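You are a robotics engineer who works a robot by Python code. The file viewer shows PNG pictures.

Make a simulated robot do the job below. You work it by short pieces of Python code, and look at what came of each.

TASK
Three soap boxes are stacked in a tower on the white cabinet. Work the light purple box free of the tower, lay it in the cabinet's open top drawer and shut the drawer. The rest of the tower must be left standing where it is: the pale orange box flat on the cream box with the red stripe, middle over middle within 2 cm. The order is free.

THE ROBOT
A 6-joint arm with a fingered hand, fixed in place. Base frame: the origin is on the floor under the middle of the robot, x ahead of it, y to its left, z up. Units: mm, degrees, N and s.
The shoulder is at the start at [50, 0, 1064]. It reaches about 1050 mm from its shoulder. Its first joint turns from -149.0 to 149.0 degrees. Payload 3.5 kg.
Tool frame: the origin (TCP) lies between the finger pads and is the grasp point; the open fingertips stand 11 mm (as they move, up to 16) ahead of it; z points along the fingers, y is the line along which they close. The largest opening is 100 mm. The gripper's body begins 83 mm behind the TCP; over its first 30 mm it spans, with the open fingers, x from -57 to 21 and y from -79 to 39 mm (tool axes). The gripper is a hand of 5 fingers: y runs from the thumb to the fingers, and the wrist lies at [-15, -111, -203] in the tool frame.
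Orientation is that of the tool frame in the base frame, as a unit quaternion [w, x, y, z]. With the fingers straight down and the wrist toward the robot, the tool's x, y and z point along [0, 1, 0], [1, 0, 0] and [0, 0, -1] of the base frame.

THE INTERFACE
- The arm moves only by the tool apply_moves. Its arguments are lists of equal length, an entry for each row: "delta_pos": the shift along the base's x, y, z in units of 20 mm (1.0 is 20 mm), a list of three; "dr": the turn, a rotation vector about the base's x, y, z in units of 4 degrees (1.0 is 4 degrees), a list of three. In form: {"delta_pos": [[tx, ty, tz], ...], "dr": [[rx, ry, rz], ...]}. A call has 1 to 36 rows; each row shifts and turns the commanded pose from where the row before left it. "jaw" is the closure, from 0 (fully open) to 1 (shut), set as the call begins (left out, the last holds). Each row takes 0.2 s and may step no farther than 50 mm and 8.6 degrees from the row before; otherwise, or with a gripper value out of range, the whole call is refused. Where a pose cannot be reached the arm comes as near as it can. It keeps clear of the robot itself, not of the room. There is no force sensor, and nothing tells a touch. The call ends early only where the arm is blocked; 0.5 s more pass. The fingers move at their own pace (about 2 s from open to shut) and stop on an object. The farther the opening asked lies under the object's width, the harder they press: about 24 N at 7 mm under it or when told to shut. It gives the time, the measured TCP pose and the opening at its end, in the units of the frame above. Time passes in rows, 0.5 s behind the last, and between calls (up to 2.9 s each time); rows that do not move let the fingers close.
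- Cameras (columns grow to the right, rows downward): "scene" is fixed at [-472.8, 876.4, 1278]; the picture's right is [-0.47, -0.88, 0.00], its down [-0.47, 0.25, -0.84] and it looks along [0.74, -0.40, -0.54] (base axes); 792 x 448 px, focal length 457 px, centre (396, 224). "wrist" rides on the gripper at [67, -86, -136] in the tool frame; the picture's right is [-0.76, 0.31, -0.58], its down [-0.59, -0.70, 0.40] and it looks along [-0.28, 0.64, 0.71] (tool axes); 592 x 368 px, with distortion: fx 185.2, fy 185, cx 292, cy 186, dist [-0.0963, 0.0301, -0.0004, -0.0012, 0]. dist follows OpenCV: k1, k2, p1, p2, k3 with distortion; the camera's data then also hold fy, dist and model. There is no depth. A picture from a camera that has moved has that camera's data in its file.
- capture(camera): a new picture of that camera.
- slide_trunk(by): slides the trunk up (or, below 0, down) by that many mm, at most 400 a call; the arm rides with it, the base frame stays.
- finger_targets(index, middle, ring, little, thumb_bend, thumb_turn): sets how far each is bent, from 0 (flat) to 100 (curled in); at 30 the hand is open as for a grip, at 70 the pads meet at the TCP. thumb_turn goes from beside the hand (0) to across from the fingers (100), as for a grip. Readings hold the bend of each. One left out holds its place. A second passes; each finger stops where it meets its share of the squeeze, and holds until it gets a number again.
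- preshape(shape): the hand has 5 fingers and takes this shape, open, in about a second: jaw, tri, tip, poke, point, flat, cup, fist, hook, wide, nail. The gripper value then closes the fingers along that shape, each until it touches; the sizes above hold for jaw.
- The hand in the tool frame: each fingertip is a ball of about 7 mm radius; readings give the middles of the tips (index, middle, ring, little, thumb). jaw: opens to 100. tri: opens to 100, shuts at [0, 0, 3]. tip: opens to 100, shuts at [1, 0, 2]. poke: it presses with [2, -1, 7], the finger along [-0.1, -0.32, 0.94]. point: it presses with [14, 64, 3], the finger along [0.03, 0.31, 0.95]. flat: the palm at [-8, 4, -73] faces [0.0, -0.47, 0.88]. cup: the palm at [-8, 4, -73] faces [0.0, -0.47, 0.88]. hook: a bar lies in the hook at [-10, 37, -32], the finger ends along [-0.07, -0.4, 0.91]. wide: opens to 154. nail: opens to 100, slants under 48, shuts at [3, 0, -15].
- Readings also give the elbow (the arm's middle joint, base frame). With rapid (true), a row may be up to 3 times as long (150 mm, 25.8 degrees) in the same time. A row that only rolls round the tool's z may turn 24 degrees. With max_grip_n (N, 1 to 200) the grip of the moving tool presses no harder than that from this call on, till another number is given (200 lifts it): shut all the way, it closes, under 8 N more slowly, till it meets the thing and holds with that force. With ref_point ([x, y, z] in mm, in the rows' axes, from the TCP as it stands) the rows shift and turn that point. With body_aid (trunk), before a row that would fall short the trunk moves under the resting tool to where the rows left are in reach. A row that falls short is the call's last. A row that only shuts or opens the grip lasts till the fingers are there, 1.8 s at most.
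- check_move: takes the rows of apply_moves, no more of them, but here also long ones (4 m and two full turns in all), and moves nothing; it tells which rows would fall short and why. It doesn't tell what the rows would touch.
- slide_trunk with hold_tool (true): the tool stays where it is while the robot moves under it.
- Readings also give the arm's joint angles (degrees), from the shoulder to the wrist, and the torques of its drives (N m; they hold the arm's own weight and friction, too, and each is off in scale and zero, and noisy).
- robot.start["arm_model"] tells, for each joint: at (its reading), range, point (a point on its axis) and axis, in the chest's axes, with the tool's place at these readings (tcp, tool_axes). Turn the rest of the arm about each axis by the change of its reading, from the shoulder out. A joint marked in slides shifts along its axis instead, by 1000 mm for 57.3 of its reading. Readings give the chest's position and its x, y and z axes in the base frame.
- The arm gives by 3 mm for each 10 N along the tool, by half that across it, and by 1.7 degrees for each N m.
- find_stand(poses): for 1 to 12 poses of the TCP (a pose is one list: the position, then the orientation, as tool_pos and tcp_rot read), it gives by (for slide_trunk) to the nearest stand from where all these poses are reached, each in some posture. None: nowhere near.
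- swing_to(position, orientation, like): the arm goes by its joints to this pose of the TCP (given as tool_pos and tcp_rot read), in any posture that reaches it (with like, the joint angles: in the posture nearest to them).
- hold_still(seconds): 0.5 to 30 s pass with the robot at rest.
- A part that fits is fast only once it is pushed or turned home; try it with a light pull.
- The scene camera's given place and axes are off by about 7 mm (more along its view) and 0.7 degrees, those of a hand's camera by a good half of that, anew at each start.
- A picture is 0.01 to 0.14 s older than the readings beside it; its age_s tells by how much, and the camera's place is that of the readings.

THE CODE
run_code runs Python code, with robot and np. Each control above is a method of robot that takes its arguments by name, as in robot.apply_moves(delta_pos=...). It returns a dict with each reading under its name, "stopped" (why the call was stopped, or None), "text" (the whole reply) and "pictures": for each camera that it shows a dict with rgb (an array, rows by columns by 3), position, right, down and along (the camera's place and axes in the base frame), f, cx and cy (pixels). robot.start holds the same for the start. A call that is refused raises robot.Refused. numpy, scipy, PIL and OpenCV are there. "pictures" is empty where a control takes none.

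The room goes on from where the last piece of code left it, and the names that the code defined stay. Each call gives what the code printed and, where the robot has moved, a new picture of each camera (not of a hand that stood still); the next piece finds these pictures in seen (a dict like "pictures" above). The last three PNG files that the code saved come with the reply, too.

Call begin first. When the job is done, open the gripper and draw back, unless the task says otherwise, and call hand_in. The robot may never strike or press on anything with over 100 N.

Request:
begin()

```text
The code runs in /workdir/runs/start0.
t: 0.0
tool_pos: [22.3, 541.7, 1064.0]
tcp_rot: [0.001, 0.707, 0.707, 0.0]
width: 99.9
shape: jaw
bend: [30.0, 30.0, 30.0, 30.0, 30.0, 98.0]
fingertips: [[6.1, 54.8, 0.2], [-11.4, 57.2, 4.2], [-28.0, 57.1, -0.9], [-42.9, 52.9, -21.2], [0.5, -57.7, 3.0]]
joint angles: [-104.7, 110.6, 0.0, 5.7, -40.0, -115.1, 88.6]
joint torques: [0.53, 16.3, 0.52, 13.14, -0.88, 0.0, 0.03]
elbow: [-65.0, 428.6, 1234.7]
trunk travel left (down, up): [-559.0, 151.0]
chest position: [-0.2, 1.9, 1064.5]
chest axes: [[1.0, -0.0004, 0.0009], [0.0004, 1.0, -0.0019], [-0.0009, 0.0019, 1.0]]
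at 0 s; pictures: scene, wrist
```

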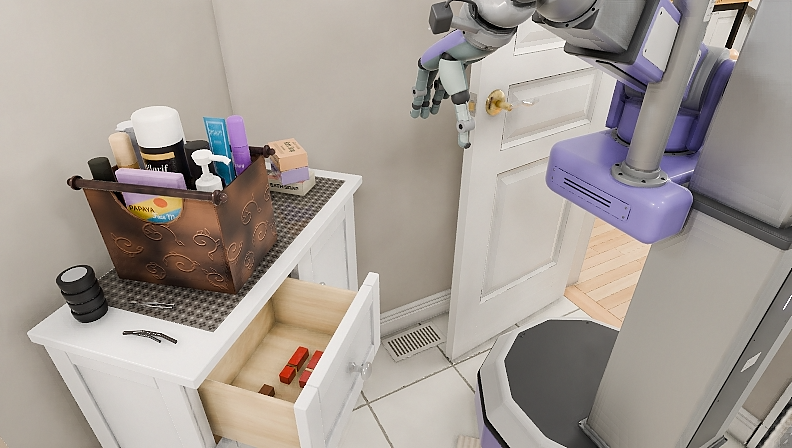

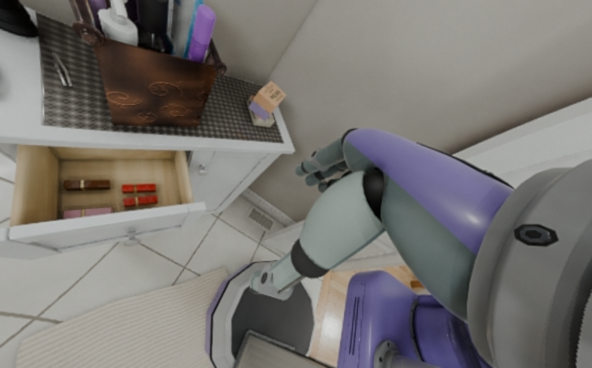

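```python
import json
from PIL import Image
s=robot.start
for k,v in s.items():
    if k!='pictures': print(k,v)
for c,p in s['pictures'].items():
    print(c,{k:v for k,v in p.items() if k!='rgb'})
def zoom(p,box,sc,name):
    im=Image.fromarray(np.asarray(p['rgb']).astype(np.uint8)).crop(box)
    im=im.resize((int(im.width*sc),int(im.height*sc)),Image.BICUBIC); im.save(name)
zoom(s['pictures']['scene'],(240,120,380,230),8,'a.png')
zoom(s['pictures']['wrist'],(220,60,320,160),8,'b.png')
zoom(s['pictures']['scene'],(0,90,420,448),3,'c.png')
```

```text
stopped None
text t: 0.0
tool_pos: [22.3, 541.7, 1064.0]
tcp_rot: [0.001, 0.707, 0.707, 0.0]
width: 99.9
shape: jaw
bend: [30.0, 30.0, 30.0, 30.0, 30.0, 98.0]
fingertips: [[6.1, 54.8, 0.2], [-11.4, 57.2, 4.2], [-28.0, 57.1, -0.9], [-42.9, 52.9, -21.2], [0.5, -57.7, 3.0]]
joint angles: [-104.7, 110.6, 0.0, 5.7, -40.0, -115.1, 88.6]
joint torques: [0.53, 16.3, 0.52, 13.14, -0.88, 0.0, 0.03]
elbow: [-65.0, 428.6, 1234.7]
trunk travel left (down, up): [-559.0, 151.0]
chest position: [-0.2, 1.9, 1064.5]
chest axes: [[1.0, -0.0004, 0.0009], [0.0004, 1.0, -0.0019], [-0.0009, 0.0019, 1.0]]
t 0.0
tool_pos [22.3, 541.7, 1064.0]
tcp_rot [0.001, 0.707, 0.707, 0.0]
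width 99.9
shape jaw
bend [30.0, 30.0, 30.0, 30.0, 30.0, 98.0]
fingertips [[6.1, 54.8, 0.2], [-11.4, 57.2, 4.2], [-28.0, 57.1, -0.9], [-42.9, 52.9, -21.2], [0.5, -57.7, 3.0]]
joint angles [-104.7, 110.6, 0.0, 5.7, -40.0, -115.1, 88.6]
joint torques [0.53, 16.3, 0.52, 13.14, -0.88, 0.0, 0.03]
elbow [-65.0, 428.6, 1234.7]
trunk travel left (down, up) [-559.0, 151.0]
chest position [-0.2, 1.9, 1064.5]
chest axes [[1.0, -0.0004, 0.0009], [0.0004, 1.0, -0.0019], [-0.0009, 0.0019, 1.0]]
arm_model {'at': [-104.69, 110.63, 0.0, 5.7, -40.01, -115.08, 88.63], 'range': [[-147.0, 147.0], [38.0, 138.0], [0.0, 0.0], [0.0, 19.0], [-164.0, 164.0], [-115.0, 115.0], [-172.0, 172.0]], 'point': [[50.8, -1.8, -129.7], [50.9, -2.1, 0.3], [-34.4, 323.6, 127.8], [-62.8, 431.6, 170.2], [-62.8, 431.6, 170.2], [-86.5, 522.1, 205.6], [-47.4, 522.2, 153.7]], 'axis': [[-0.0009, 0.0019, -1.0], [0.9673, 0.2537, -0.0003], [0.0, 0.0, 0.0], [-0.2371, 0.9046, 0.3544], [-0.2371, 0.9046, 0.3544], [0.7989, -0.026, 0.6009], [0.6011, 0.002, -0.7991]], 'slides': [False, False, False, True, False, False, False], 'tcp': [24.6, 537.6, 2.6], 'tool_axes': [[0.0004, 1.0, 0.0029], [1.0, -0.0004, -0.0008], [-0.0008, 0.0029, -1.0]]}
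scene {'position': array([-472.8,  876.4, 1278. ]), 'right': array([-0.4699, -0.8827,  0.    ]), 'down': array([-0.4744,  0.2525, -0.8433]), 'along': array([ 0.7444, -0.3963, -0.5374]), 'f': 457.4, 'cx': 396.0, 'cy': 224.0, 'age_s': 0.106}
wrist {'position': array([ -62.9,  609.8, 1198.9]), 'right': array([ 0.3067, -0.7552,  0.5792]), 'down': array([-0.7029, -0.59  , -0.3972]), 'along': array([ 0.6418, -0.2853, -0.7119]), 'f': 185.2, 'cx': 292.0, 'cy': 186.0, 'fy': 185.0, 'dist': array([-0.0963,  0.0301, -0.0004, -0.0012,  0.    ]), 'model': 'radial', 'age_s': 0.047}
at 0 s; pictures: a.png, b.png, c.png
```

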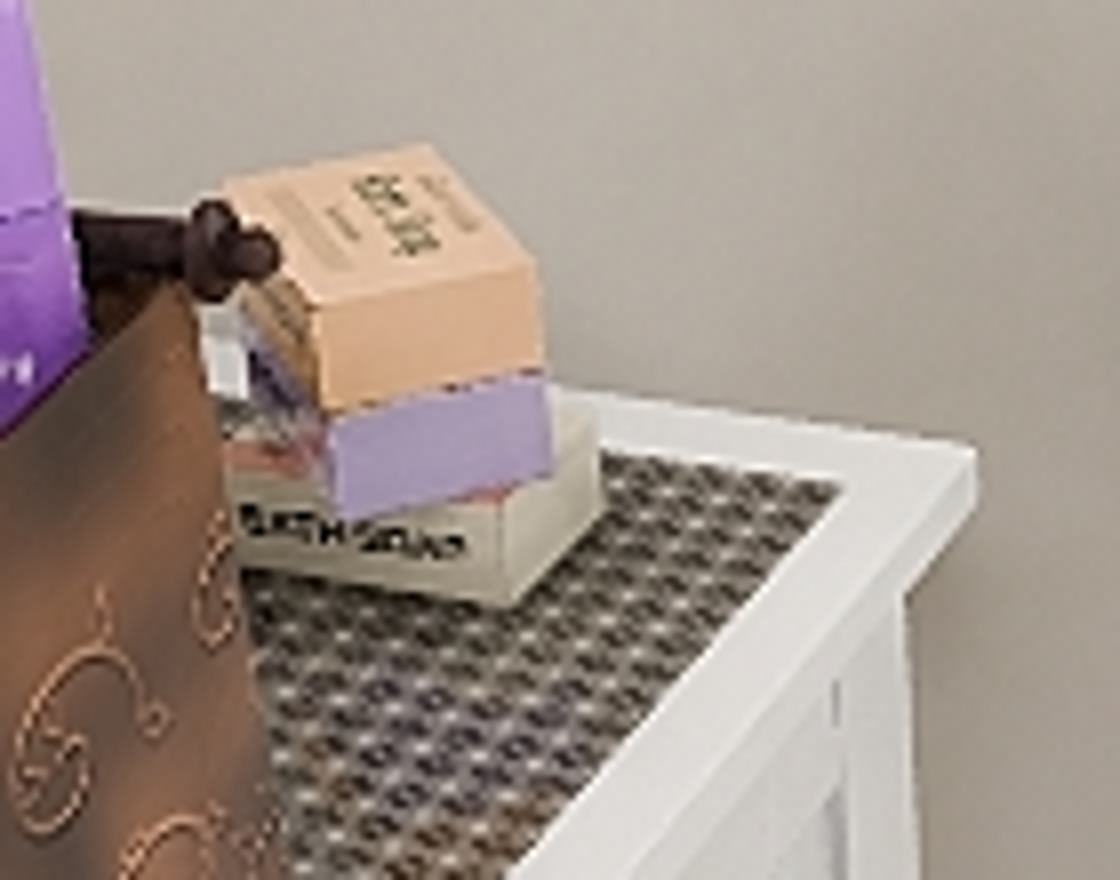

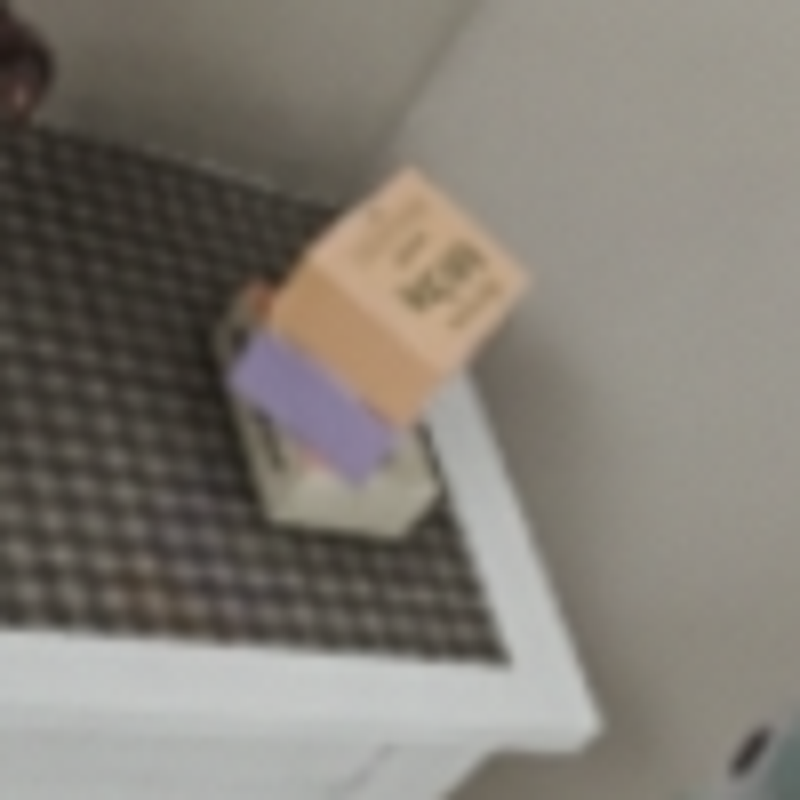

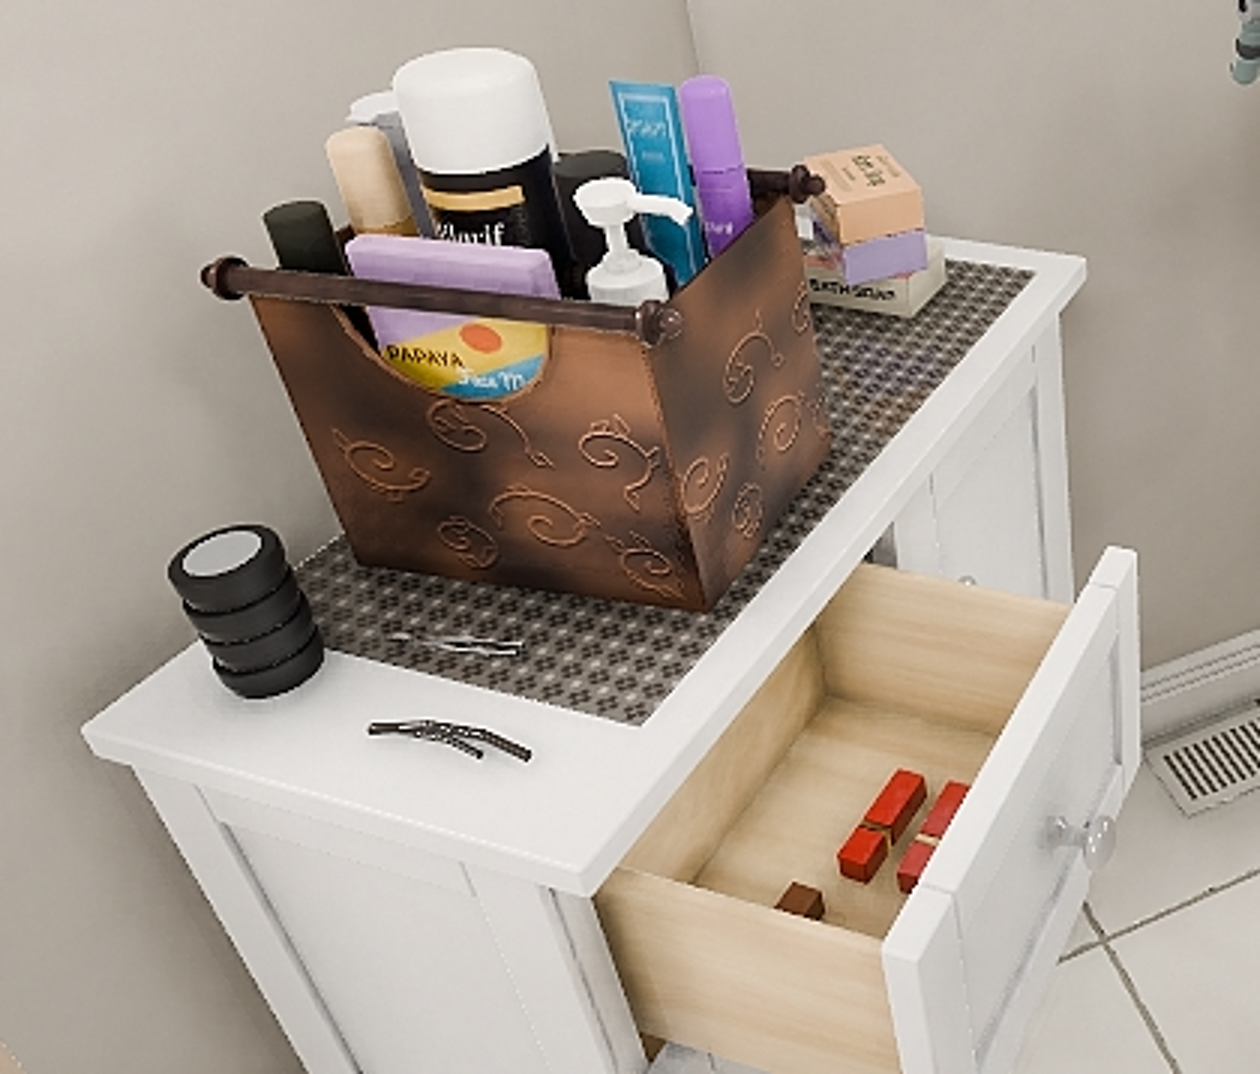

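```python
import cv2
from scipy.spatial.transform import Rotation as R
def ray(p,u,v):
    if 'dist' in p:
        K=np.array([[p['f'],0,p['cx']],[0,p['fy'],p['cy']],[0,0,1]])
        xy=cv2.undistortPointsIter(np.array([[[u,v]]],float),K,np.array(p['dist'],float),None,None,(3,100,1e-10))[0,0]
    else: xy=[(u-p['cx'])/p['f'],(v-p['cy'])/p['f']]
    d=xy[0]*np.array(p['right'])+xy[1]*np.array(p['down'])+np.array(p['along'])
    return np.array(p['position'],float),d/np.linalg.norm(d)
def proj(p,X):
    X=np.atleast_2d(np.array(X,float))-np.array(p['position'])
    c=np.stack([X@p['right'],X@p['down'],X@p['along']],1)
    if 'dist' in p:
        K=np.array([[p['f'],0,p['cx']],[0,p['fy'],p['cy']],[0,0,1]])
        return cv2.projectPoints(c,np.zeros(3),np.zeros(3),K,np.array(p['dist'],float))[0][:,0]
    return np.stack([p['cx']+p['f']*c[:,0]/c[:,2],p['cy']+p['f']*c[:,1]/c[:,2]],1)
def tri(*obs):
    A=np.zeros((3,3));b=np.zeros(3);rs=[]
    for p,u,v in obs:
        o,d=ray(p,u,v);M=np.eye(3)-np.outer(d,d);A+=M;b+=M@o;rs.append((o,M))
    X=np.linalg.solve(A,b)
    return X.round(1),[round(float(np.linalg.norm(M@(X-o))),1) for o,M in rs]
def onz(p,u,v,z):
    o,d=ray(p,u,v);return (o+d*(z-o[2])/d[2]).round(1)
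S0=s['pictures']['scene'];W0=s['pictures']['wrist']
a=lambda x,y:(S0,240+x/8-.5,120+y/8-.5)
b=lambda x,y:(W0,220+x/8-.5,60+y/8-.5)
c=lambda x,y:(S0,x/3-.5,90+y/3-.5)
print('orange top', tri(a(318,305),b(308,258)),tri(a(535,262),b(440,372)),tri(a(428,143),b(533,277)),tri(a(218,185),b(410,166)))
print('orange bot',tri(a(325,412),b(270,322)),tri(a(545,368),b(402,430)))
print('purple bot',tri(a(338,520),b(228,380)),tri(a(553,475),b(358,487)))
print('cream bot',tri(a(510,607),b(272,522)),tri(a(603,510),b(402,538)))
print('cab corner',tri(a(975,450),b(603,722)), 'mat',tri(a(843,485),b(512,665)))
print('mat corner',tri(c(640,725),(W0,42,125)))
print('drawer front far top',tri(c(1135,550),(W0,205,208)),'near',tri(c(918,965),(W0,9,238)))
print('knob',tri(c(1098,842),(W0,132,241)))
zoom(W0,(0,0,300,270),4,'a.png')
```

```text
orange top (array([392.2, 686.9, 899.2]), [5.9, 5.9]) (array([392.6, 630.3, 899.3]), [6.3, 6.3]) (array([486. , 629.1, 898.9]), [6.2, 6.2]) (array([481.3, 688.8, 900.4]), [6.6, 6.6])
orange bot (array([398.5, 687.7, 866.1]), [5.3, 5.3]) (array([400.3, 628.9, 865.5]), [6.4, 6.4])
purple bot (array([396.8, 689.2, 835.8]), [5.4, 5.4]) (array([401.9, 629.5, 832.5]), [5.8, 5.8])
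cream bot (array([394.1, 647.5, 799.5]), [5.1, 5.1]) (array([440.2, 605.1, 797.9]), [5.5, 5.5])
cab corner (array([449.3, 486.6, 785. ]), [6.4, 6.4]) mat (array([427.3, 537.1, 794.9]), [5.5, 5.5])
mat corner (array([ 60.3, 889. , 804.6]), [3.4, 3.4])
drawer front far top (array([103. , 609.4, 773.1]), [3.1, 3.1]) near (array([-77.6, 804.7, 737.1]), [1.2, 1.2])
knob (array([-13.6, 690.4, 687. ]), [2.8, 2.8])
at 0 s; pictures: a.png
```

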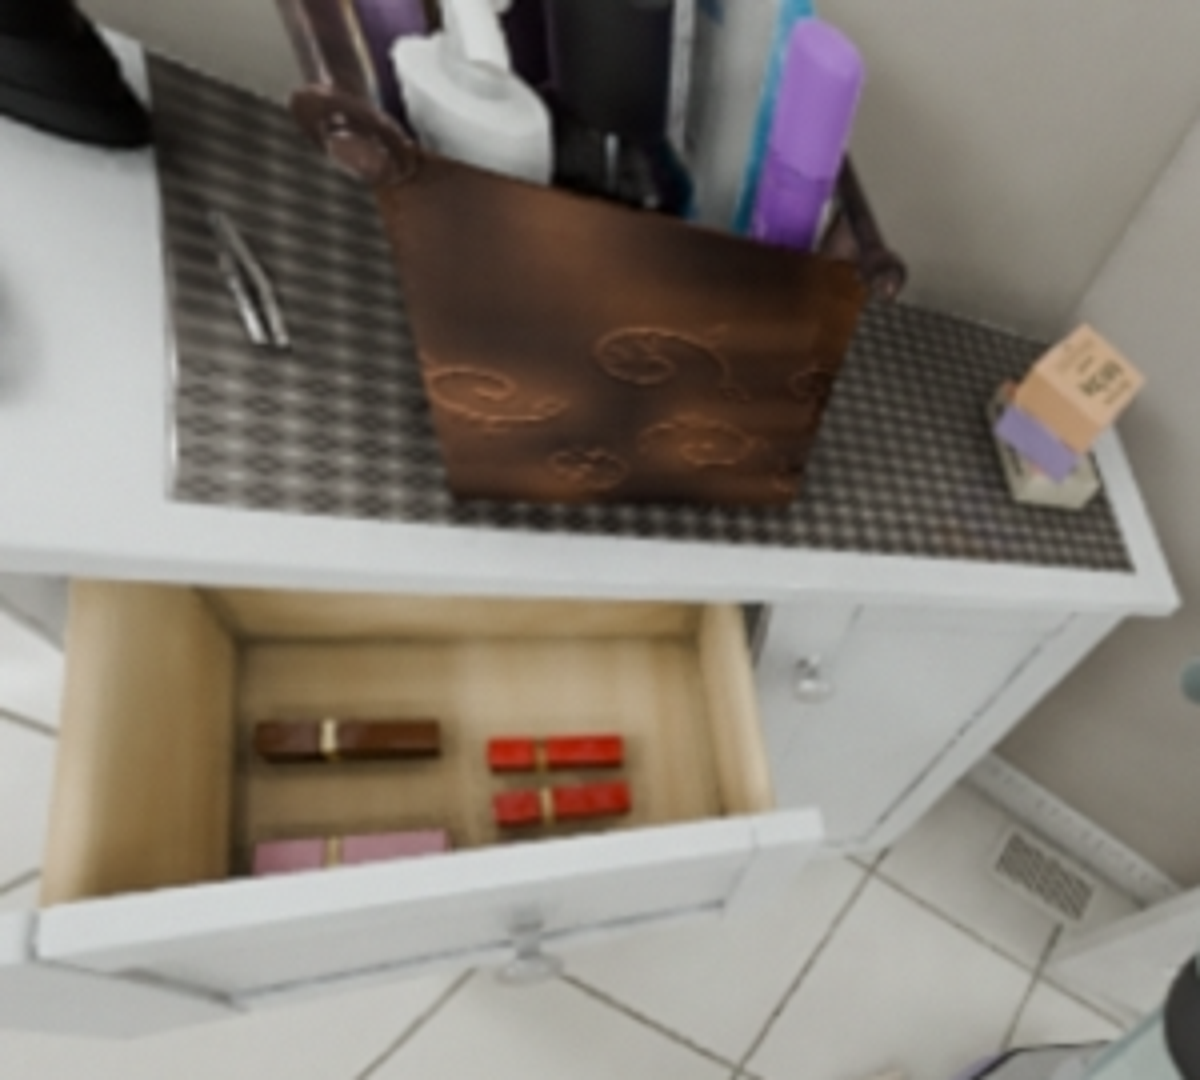

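```python
U=np.array([0.722,-0.692,0]);V=np.array([0.692,0.722,0])
def uv(X): X=np.array(X); return np.round([X@U,X@V,X[2]],0)
for n,(u,v) in dict(bb1=(385,338),bb2=(448,312),door1=(452,362),door2=(565,297)).items():
    X=onz(S0,u,v,0);print(n,X,uv(X))
w=lambda x,y:(W0,x/4-.5,y/4-.5)
for n,o in dict(knobfar=(c(815,183),w(885,275)),knobnear=(c(660,322),w(345,135)),bbotnear=(c(708,610),w(452,497)),bbotfar=(c(833,445),w(797,503)),purp=(c(703,80),w(828,35)),
   dfloor=(c(825,697),w(700,640)),corner=(c(1085,258),w(1178,598)),dtop=(c(1135,550),w(822,830)),dtop2=(c(1108,546),w(815,808)),dtop3=(c(920,965),w(38,950)),
   dside=(c(1072,605),w(772,810)),knob=(c(1098,842),w(528,968)),mat=(c(640,725),w(170,498)),red1=(c(838,852),w(488,742))).items():
    X,e=tri(*o);print(n,X,uv(X),e)
zoom(S0,(330,0,660,448),2.5,'a.png')
```

```text
bb1 [617.  342.8   0. ] [208. 674.   0.]
bb2 [622.7  57.9   0. ] [410. 473.   0.]
door1 [404.8 185.3   0. ] [164. 414.   0.]
door2 [ 468.7 -420.9    0. ] [630.  20.   0.]
knobfar [235.8 733.2 985.1] [-337.  693.  985.] [7.1, 7.1]
knobnear [115.3 835.2 983.2] [-495.  683.  983.] [5.5, 5.5]
bbotnear [126.4 844.3 807.3] [-493.  697.  807.] [4.2, 4.2]
bbotfar [257.1 743.9 801.6] [-329.  715.  802.] [5.9, 5.9]
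purp [ 231.9  779.3 1050.5] [-372.  723. 1050.] [5.6, 5.6]
dfloor [245.1 777.7 609.7] [-361.  731.  610.] [2.9, 2.9]
corner [438.9 492.3 792.3] [-24. 659. 792.] [7.4, 7.4]
dtop [104.4 609.9 772.8] [-347.  513.  773.] [4.1, 4.1]
dtop2 [113.8 621.5 773. ] [-348.  527.  773.] [2.7, 2.7]
dtop3 [-77.3 804.8 737.3] [-613.  528.  737.] [2.3, 2.3]
dside [115.5 643.6 734.4] [-362.  545.  734.] [0.5, 0.5]
knob [-14.8 690.6 688.2] [-489.  488.  688.] [2.5, 2.5]
mat [ 61.  889.5 804.8] [-571.  684.  805.] [4.1, 4.1]
red1 [ 86.8 808.9 639.1] [-497.  644.  639.] [2.0, 2.0]
at 0 s; pictures: a.png
```

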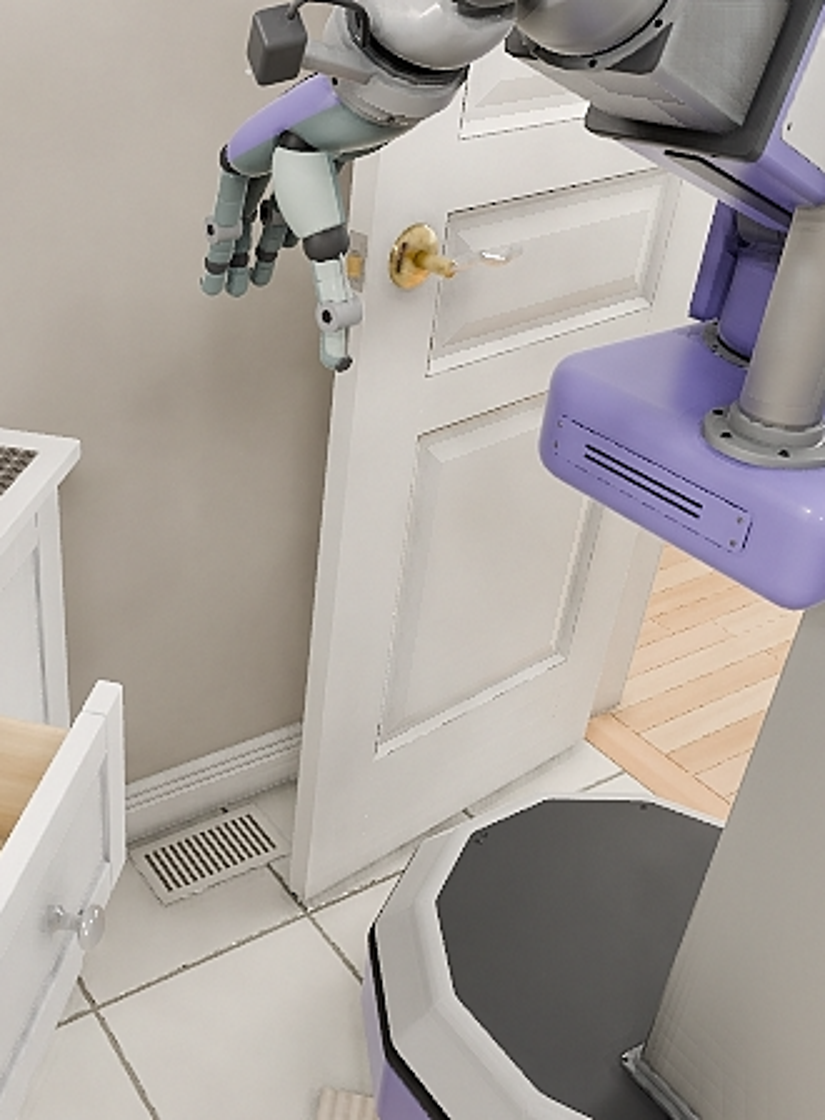

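```python
st=dict(r=s)
def rot_of(r):
    q=r['tcp_rot'];return R.from_quat([q[1],q[2],q[3],q[0]])
def quat(Rm):
    q=Rm.as_quat();return [float(q[3]),float(q[0]),float(q[1]),float(q[2])]
def down(yaw,pitch=0,roll=0):
    # tool y heads along yaw (deg from base x); pitch>0 tips the fingers toward +y tool (forward)
    y=np.array([np.cos(np.radians(yaw)),np.sin(np.radians(yaw)),0]);z=np.array([0,0,-1.]);x=np.cross(y,z)
    return R.from_matrix(np.stack([x,y,z],1))*R.from_euler('x',-pitch,degrees=True)*R.from_euler('y',roll,degrees=True)
def rows(P,Rt,step=25,astep=5,frm=None):
    p0,R0=frm if frm else (np.array(st['r']['tool_pos']),rot_of(st['r']))
    if Rt is None: Rt=R0
    d=np.array(P,float)-p0; rv=np.degrees((Rt*R0.inv()).as_rotvec())
    n=max(1,int(np.ceil(max(np.linalg.norm(d)/step,np.linalg.norm(rv)/astep))))
    return [(d/n/20).tolist()]*n,[(rv/n/4).tolist()]*n
def show(r):
    print('t',r['t'],'pos',r['tool_pos'],'rot',r['tcp_rot'],'w',r['width'],'J',r['joint angles'],'tq',r['joint torques'],'chest',r['chest position'][2],'stopped',r['stopped'])
def go(P,Rt=None,step=25,astep=5,quiet=False,**kw):
    dp,dr=rows(P,Rt,step,astep)
    for i in range(0,len(dp),36):
        r=robot.apply_moves(delta_pos=dp[i:i+36],dr=dr[i:i+36],**kw);st['r']=r
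        if r['stopped']: break
    if not quiet or r['stopped']: show(r)
    return r
def chk(P,Rt=None,frm=None):
    dp,dr=rows(P,Rt,40,8,frm)
    print(robot.check_move(delta_pos=dp,dr=dr)['text'])
def cap(cam):
    return robot.capture(camera=cam)['pictures'][cam]
print(quat(down(0)))
chk([380,540,1040],down(90))
```

```text
[0.0, 0.7071067811865476, 0.7071067811865476, 0.0]
every row is in reach
fingertips at the last pose, as now bent (base frame): [[375.0, 594.0, 1041.0], [392.0, 596.0, 1037.0], [409.0, 596.0, 1041.0], [424.0, 592.0, 1062.0], [381.0, 481.0, 1038.0]]
at 0 s; pictures: scene, wrist
```

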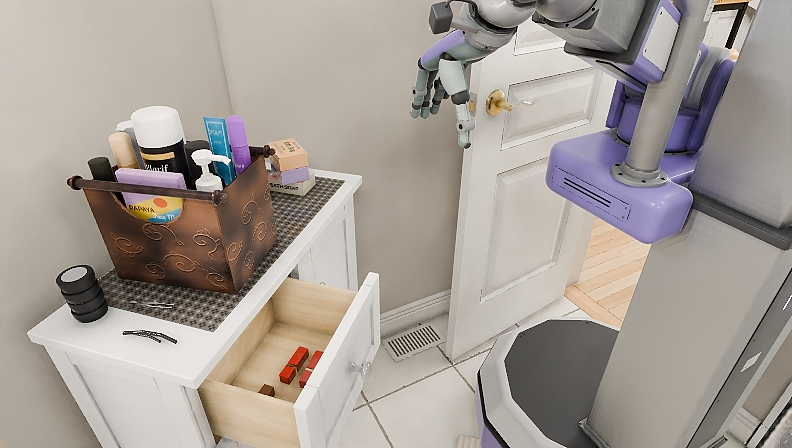

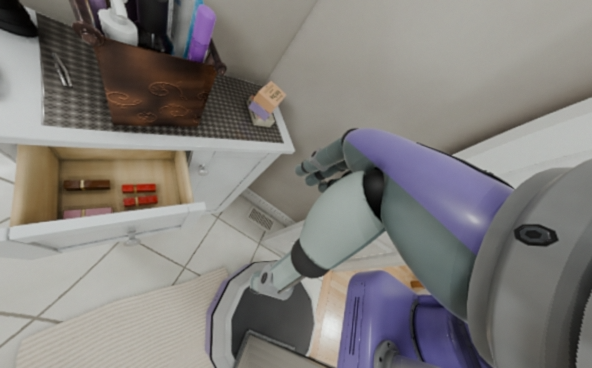

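```python
views={}
r=go([200,560,1050],down(45)); views['v1']=cap('wrist')
r=go([380,540,1030],down(70)); views['v2']=cap('wrist')
zoom(views['v1'],(0,0,592,368),2,'a.png')
```

```text
t 3.2 pos [201.4, 559.2, 1051.0] rot [0.001, 0.382, 0.924, 0.0] w 99.9 J [-79.8, 111.9, 0.0, 1.8, -20.4, -80.7, 32.5] tq [0.85, 15.43, 0.46, 13.3, -0.47, 0.5, 0.03] chest 1064.5 stopped None
t 5.3 pos [380.5, 539.3, 1029.3] rot [-0.002, 0.174, 0.985, -0.001] w 99.9 J [-54.3, 107.9, 0.0, 4.2, 9.9, -72.3, -15.5] tq [0.02, 16.25, 0.37, 11.18, 0.16, 0.61, 0.11] chest 1063.6 stopped None
at 5 s; pictures: scene, wrist, a.png
```

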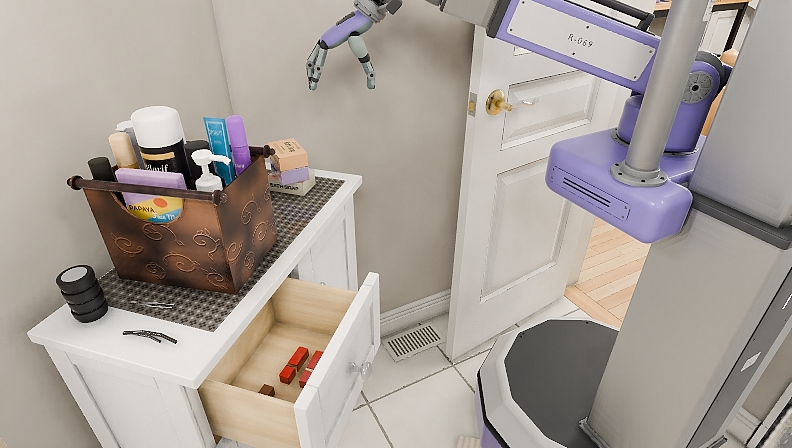

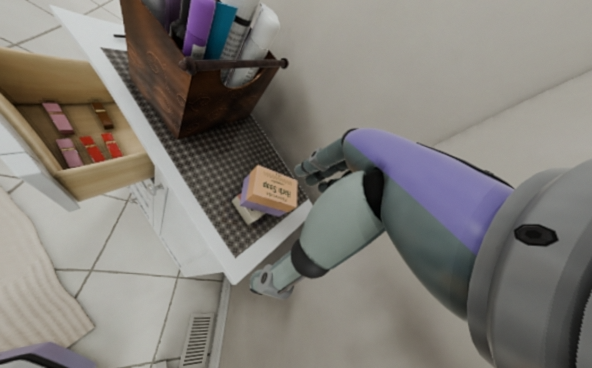

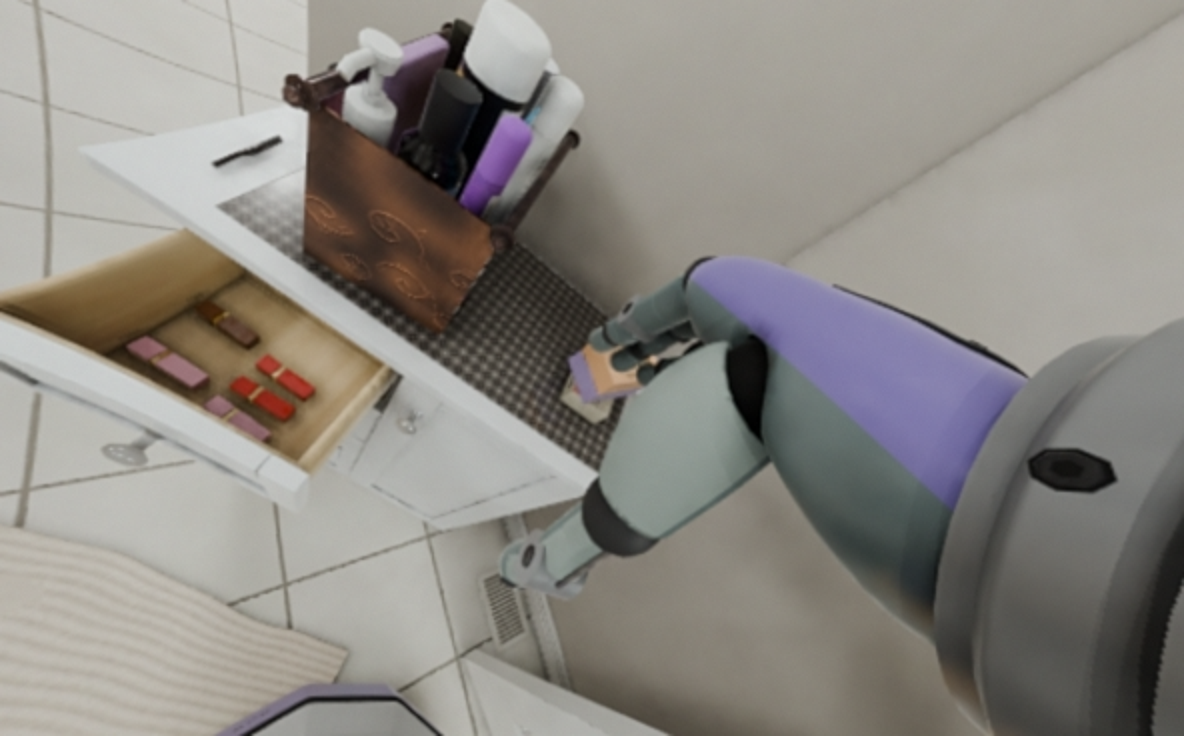

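```python
r=go([460,570,970],down(80)); views['v3']=cap('wrist')
r=go([490,690,990],down(80)); views['v4']=cap('wrist')
r=go([420,640,980],down(40)); views['v5']=cap('wrist')
for k,n in zip(['v3','v4','v5'],'abc'):
    u,v=proj(views[k],[440,658,860])[0]; u=int(u);v=int(v); print(k,u-70,v-70)
    zoom(views[k],(u-70,v-70,u+70,v+70),7,n+'.png')
```

```text
t 6.8 pos [460.1, 570.1, 969.7] rot [0.002, 0.088, 0.996, -0.001] w 99.9 J [-48.4, 100.1, 0.0, 8.0, 19.6, -68.4, -33.6] tq [-0.21, 19.2, 0.52, 6.69, 0.39, 0.47, 0.1] chest 1063.6 stopped None
t 8.6 pos [490.7, 689.0, 991.1] rot [-0.002, 0.087, 0.996, 0.001] w 99.9 J [-52.8, 100.3, 0.0, 14.5, 17.5, -67.3, -29.1] tq [-0.53, 21.59, 0.41, 7.01, 0.37, 0.47, 0.11] chest 1063.6 stopped None
t 10.8 pos [418.5, 642.6, 979.9] rot [0.003, 0.422, 0.906, 0.001] w 99.9 J [-62.3, 100.8, 0.0, 9.2, -14.5, -66.3, 24.0] tq [0.15, 19.17, 0.33, 6.91, -0.43, 0.51, 0.09] chest 1063.6 stopped None
v3 180 114
v4 125 185
v5 181 157
at 11 s; pictures: scene, wrist, a.png, b.png, c.png
```

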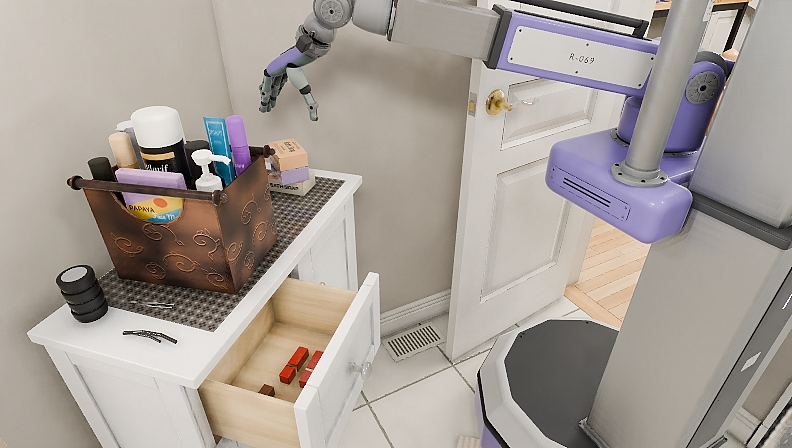

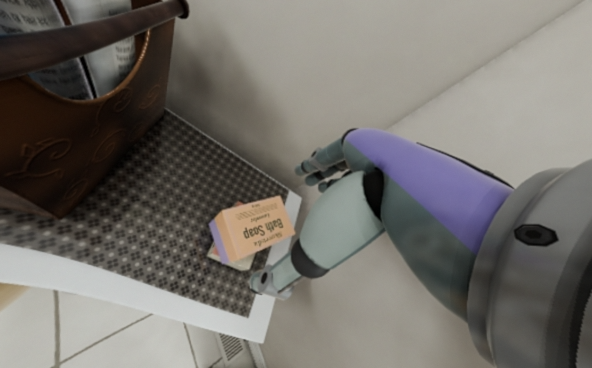

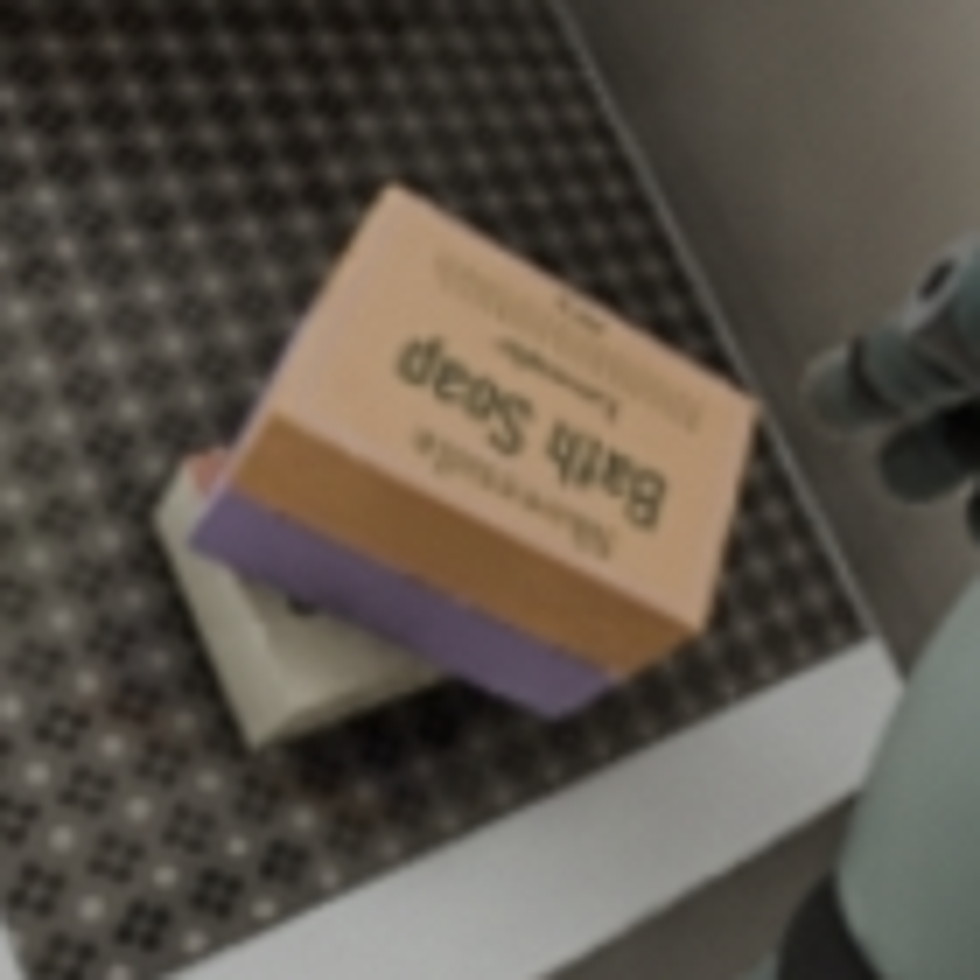

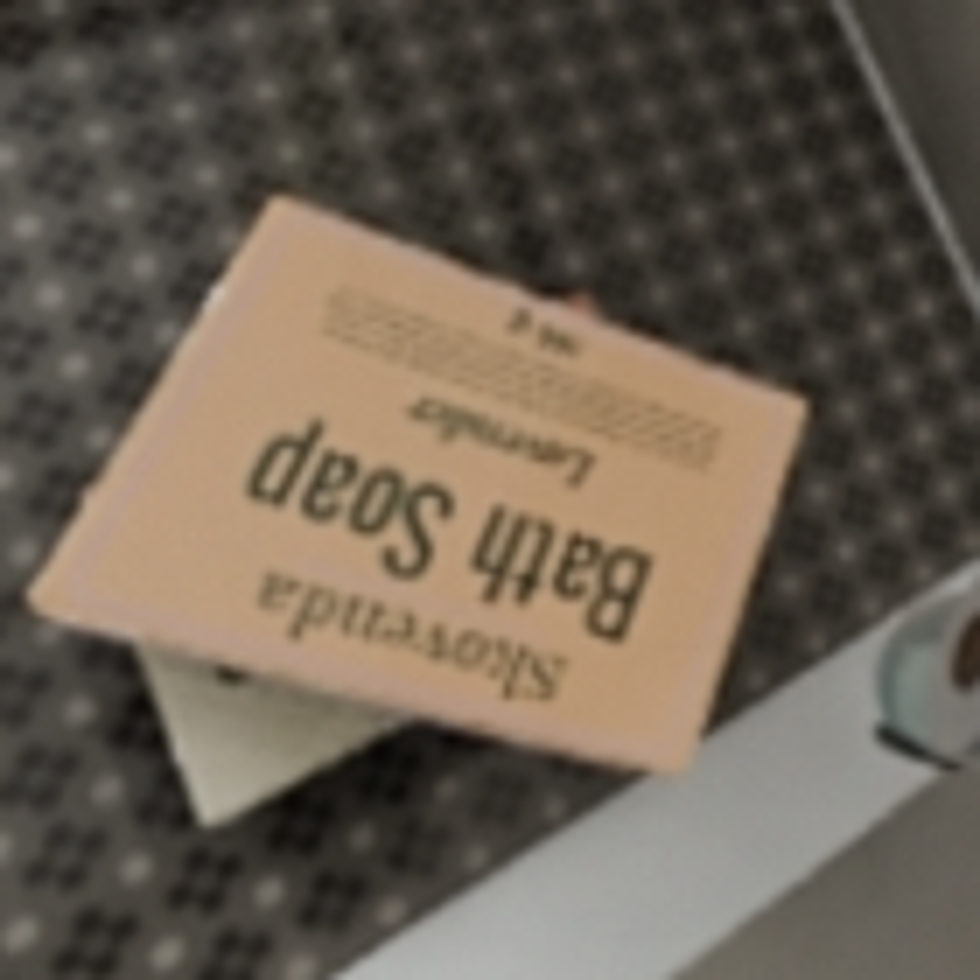

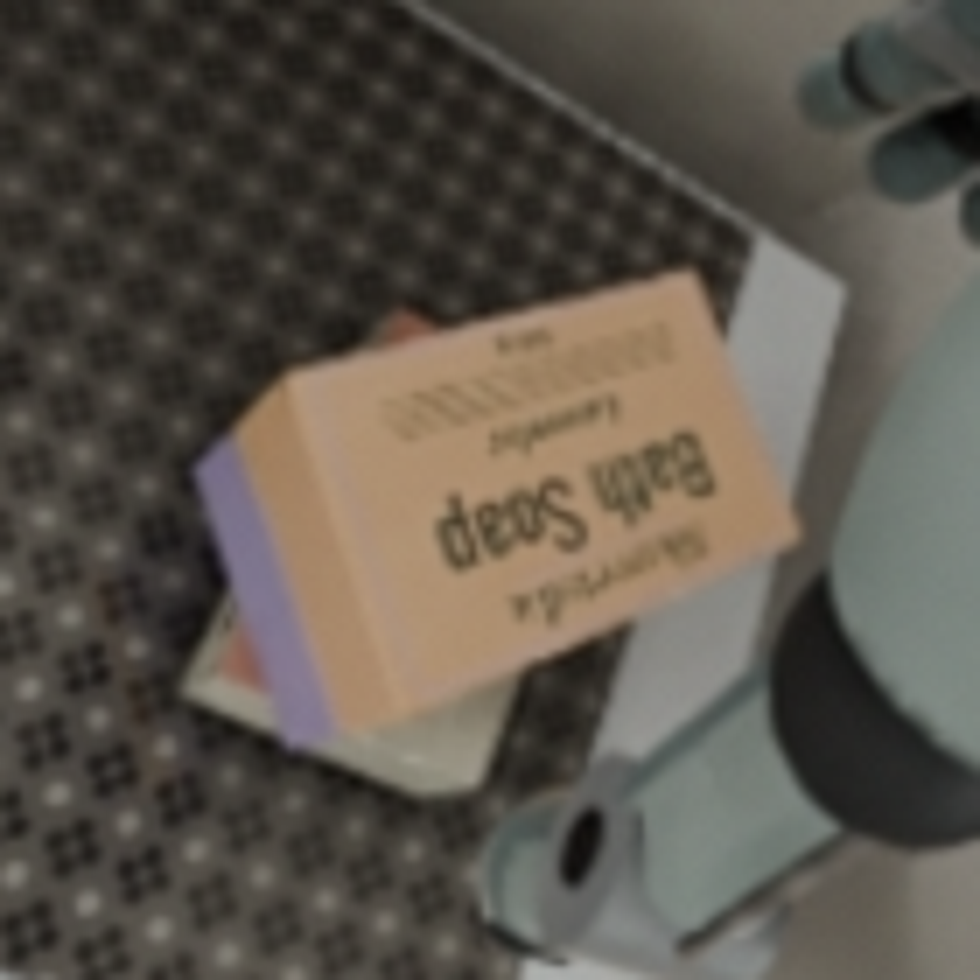

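```python
from scipy.optimize import least_squares
views['W0']=W0;views['S0']=S0
def Z(k,x0,y0,sc): return lambda x,y:(k,x0+x/sc-.5,y0+y/sc-.5)
z3=Z('v3',180,114,7);z4=Z('v4',125,185,7);z5=Z('v5',181,157,7);za=Z('S0',240,120,8);zb=Z('W0',220,60,8);zc=Z('S0',0,90,3);zw=Z('W0',0,0,4);z1=Z('v1',0,0,2)
obs=dict(
 oA=[z3(392,182),z4(277,193),z5(285,372),za(318,305),zb(308,258)],
 oB=[z3(275,412),z4(25,603),z5(400,710),za(535,262),zb(440,372)],
 oC=[z3(700,632),z4(690,777),z5(803,535),za(428,143),zb(533,277)],
 oD=[z3(762,405),z4(810,402),z5(693,266),za(218,185),zb(410,166)],
 obA=[z5(232,432),za(325,412),zb(270,322)],
 obB=[z3(226,483),z5(340,735),za(545,368),zb(402,430)],
 pA=[z5(193,468),za(338,520),zb(228,380)],
 pB=[z3(188,543),z5(290,750),za(553,475),zb(358,487)],
 cFL=[z3(152,517),z5(178,690),za(510,607),zb(272,522)],
 cFR=[z3(255,750),z5(425,797),za(603,510),zb(402,538)],
 matFR=[za(843,485),zb(512,665),('v5',248.5,317),('v2',235,257)],
 matBR=[z5(757,230),z3(872,638)],
 matFL=[zc(640,725),zw(170,498),z1(216,206)],
 cabFL=[zc(585,872),z1(78,149)],
 bbot=[zw(797,503),z1(441,333),('v2',177,138),('v5',60,218)],
 red1=[zc(838,852),zw(488,742)],
)
def corr(k,x):
    p=dict(views[k]) if isinstance(k,str) else dict(k)
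    M=np.stack([p['right'],p['down'],p['along']],1)
    e=x[:6] if 'dist' in p else x[6:12]
    M2=M@R.from_rotvec(np.radians(e[:3])).as_matrix()
    p['position']=np.array(p['position'])+M@e[3:];p['right'],p['down'],p['along']=M2.T
    return p
def solve(obs):
    names=list(obs)
    X0=np.concatenate([tri(*[(views[k],u,v) for k,u,v in obs[n]])[0] for n in names])
    def res(x):
        cs={k:corr(k,x) for k in views};out=[]
        for i,n in enumerate(names):
            for k,u,v in obs[n]: out+=list((proj(cs[k],x[12+3*i:15+3*i])[0]-[u,v])/0.6)
        out+=list(x[:3]/0.3)+list(x[3:6]/2.5)+list(x[6:9]/0.5)+list(x[9:12]/6)
        return np.array(out)
    so=least_squares(res,np.r_[np.zeros(12),X0],loss='soft_l1')
    x=so.x;print('cal',x[:12].round(2))
    cs={k:corr(k,x) for k in views};pts={}
    for i,n in enumerate(names):
        X=x[12+3*i:15+3*i];pts[n]=X
        print(n,X.round(1),uv(X),[(k,round(float(np.linalg.norm(proj(cs[k],X)[0]-[u,v])),1)) for k,u,v in obs[n]])
    return x[:12],pts
cal,pts=solve(obs)
zoom(views['v2'],(0,0,320,300),4,'a.png')
```

```text
cal [-4.500e-01  9.000e-02  1.000e-02  4.260e+00  2.250e+00  4.060e+00
  7.000e-02  4.300e-01 -3.200e-01 -2.730e+00 -1.024e+01 -1.810e+00]
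oA [394.  680.9 902.9] [-187.  764.  903.] [('v3', 0.4), ('v4', 0.3), ('v5', 0.3), ('S0', 1.1), ('W0', 0.7)]
oB [393.9 622.1 902.8] [-146.  722.  903.] [('v3', 0.4), ('v4', 1.0), ('v5', 1.2), ('S0', 0.3), ('W0', 0.7)]
oC [483.4 621.5 903.1] [-81. 783. 903.] [('v3', 0.8), ('v4', 0.8), ('v5', 0.4), ('S0', 0.2), ('W0', 0.1)]
oD [484.  681.3 902.3] [-122.  827.  902.] [('v3', 0.3), ('v4', 0.2), ('v5', 0.4), ('S0', 0.5), ('W0', 0.1)]
obA [392.7 679.7 873.1] [-187.  762.  873.] [('v5', 0.2), ('S0', 0.6), ('W0', 0.2)]
obB [393.7 622.1 873. ] [-146.  722.  873.] [('v3', 0.1), ('v5', 0.2), ('S0', 0.1), ('W0', 0.3)]
pA [393.2 680.8 841.9] [-187.  764.  842.] [('v5', 0.3), ('S0', 0.3), ('W0', 0.2)]
pB [393.8 622.2 841.8] [-146.  722.  842.] [('v3', 0.1), ('v5', 0.4), ('S0', 0.2), ('W0', 0.2)]
cFL [385.6 640.5 809.2] [-165.  729.  809.] [('v3', 0.4), ('v5', 0.4), ('S0', 0.2), ('W0', 0.2)]
cFR [427.6 598.7 809.9] [-106.  728.  810.] [('v3', 0.0), ('v5', 0.1), ('S0', 0.3), ('W0', 0.1)]
matFR [413.3 532.4 809.1] [-70. 670. 809.] [('S0', 0.2), ('W0', 0.3), ('v5', 0.5), ('v2', 0.3)]
matBR [592.8 710.2 803.3] [-63. 923. 803.] [('v5', 0.3), ('v3', 0.3)]
matFL [ 63.9 881.7 808.6] [-564.  681.  809.] [('S0', 0.1), ('W0', 0.2), ('v1', 0.4)]
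cabFL [ -9.  917.7 805.1] [-642.  656.  805.] [('S0', 0.5), ('v1', 0.9)]
bbot [252.3 737.3 812.6] [-328.  707.  813.] [('W0', 1.1), ('v1', 0.5), ('v2', 0.5), ('v5', 0.2)]
red1 [ 87.7 800.3 646.6] [-491.  638.  647.] [('S0', 0.4), ('W0', 0.8)]
at 11 s; pictures: a.png
```

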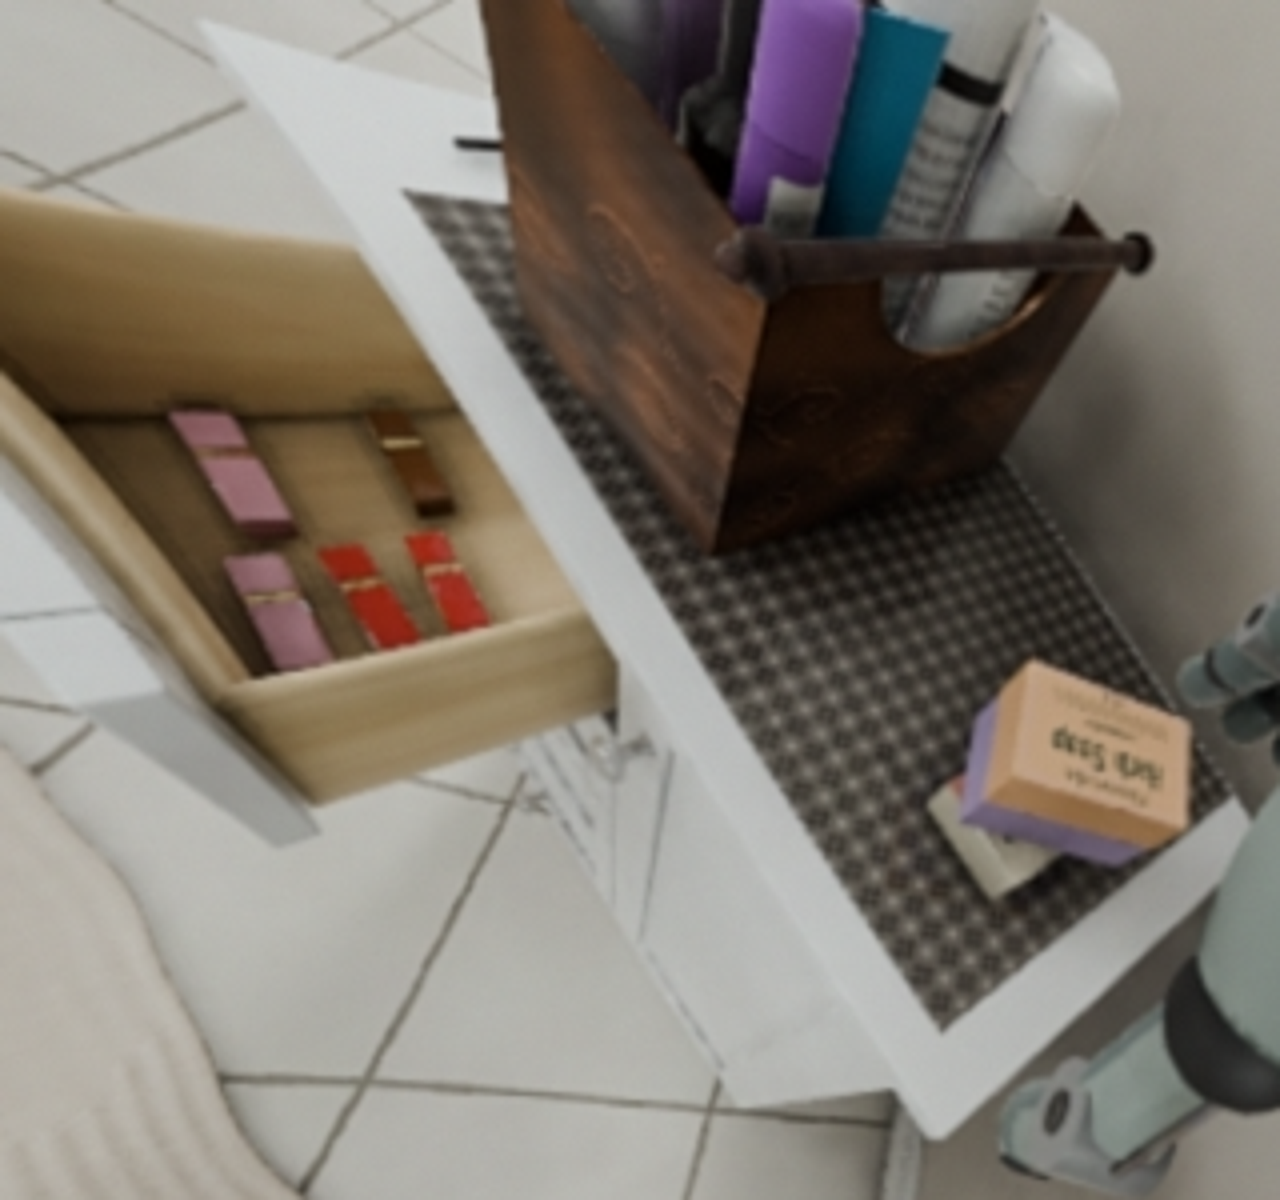

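```python
U=np.array([1,-1,0])/2**.5;V=np.array([1,1,0])/2**.5
def xyz(u,v,z): return U*u+V*v+np.array([0,0,z])
r=go([330,560,1020],down(60))
r=go(xyz(-400,540,980),down(60)); views['d1']=cap('wrist');sc1=cap('scene')
r=go(xyz(-440,560,880),down(45)); views['d2']=cap('wrist');sc2=cap('scene');r2=r
zoom(views['d1'],(0,0,592,368),2,'a.png')
```

```text
t 12.5 pos [330.0, 559.8, 1021.1] rot [-0.003, 0.259, 0.966, 0.0] w 99.9 J [-62.3, 107.4, 0.0, 3.2, -1.1, -70.4, 2.4] tq [1.09, 15.98, 0.41, 10.2, 0.08, 0.53, 0.01] chest 1063.6 stopped None
t 15.2 pos [97.7, 663.5, 980.1] rot [0.001, 0.261, 0.965, -0.002] w 99.9 J [-89.4, 102.2, 0.0, 5.2, -18.4, -70.1, 30.9] tq [1.0, 17.34, 0.43, 7.63, -0.39, 0.58, -0.03] chest 1064.0 stopped None
t 16.6 pos [85.8, 707.0, 880.0] rot [0.002, 0.383, 0.924, -0.001] w 99.9 J [-93.0, 91.9, 0.0, 7.8, -29.0, -68.0, 53.2] tq [0.62, 18.71, 0.41, 0.87, -0.8, 0.36, 0.08] chest 1064.0 stopped None
at 17 s; pictures: scene, wrist, a.png
```

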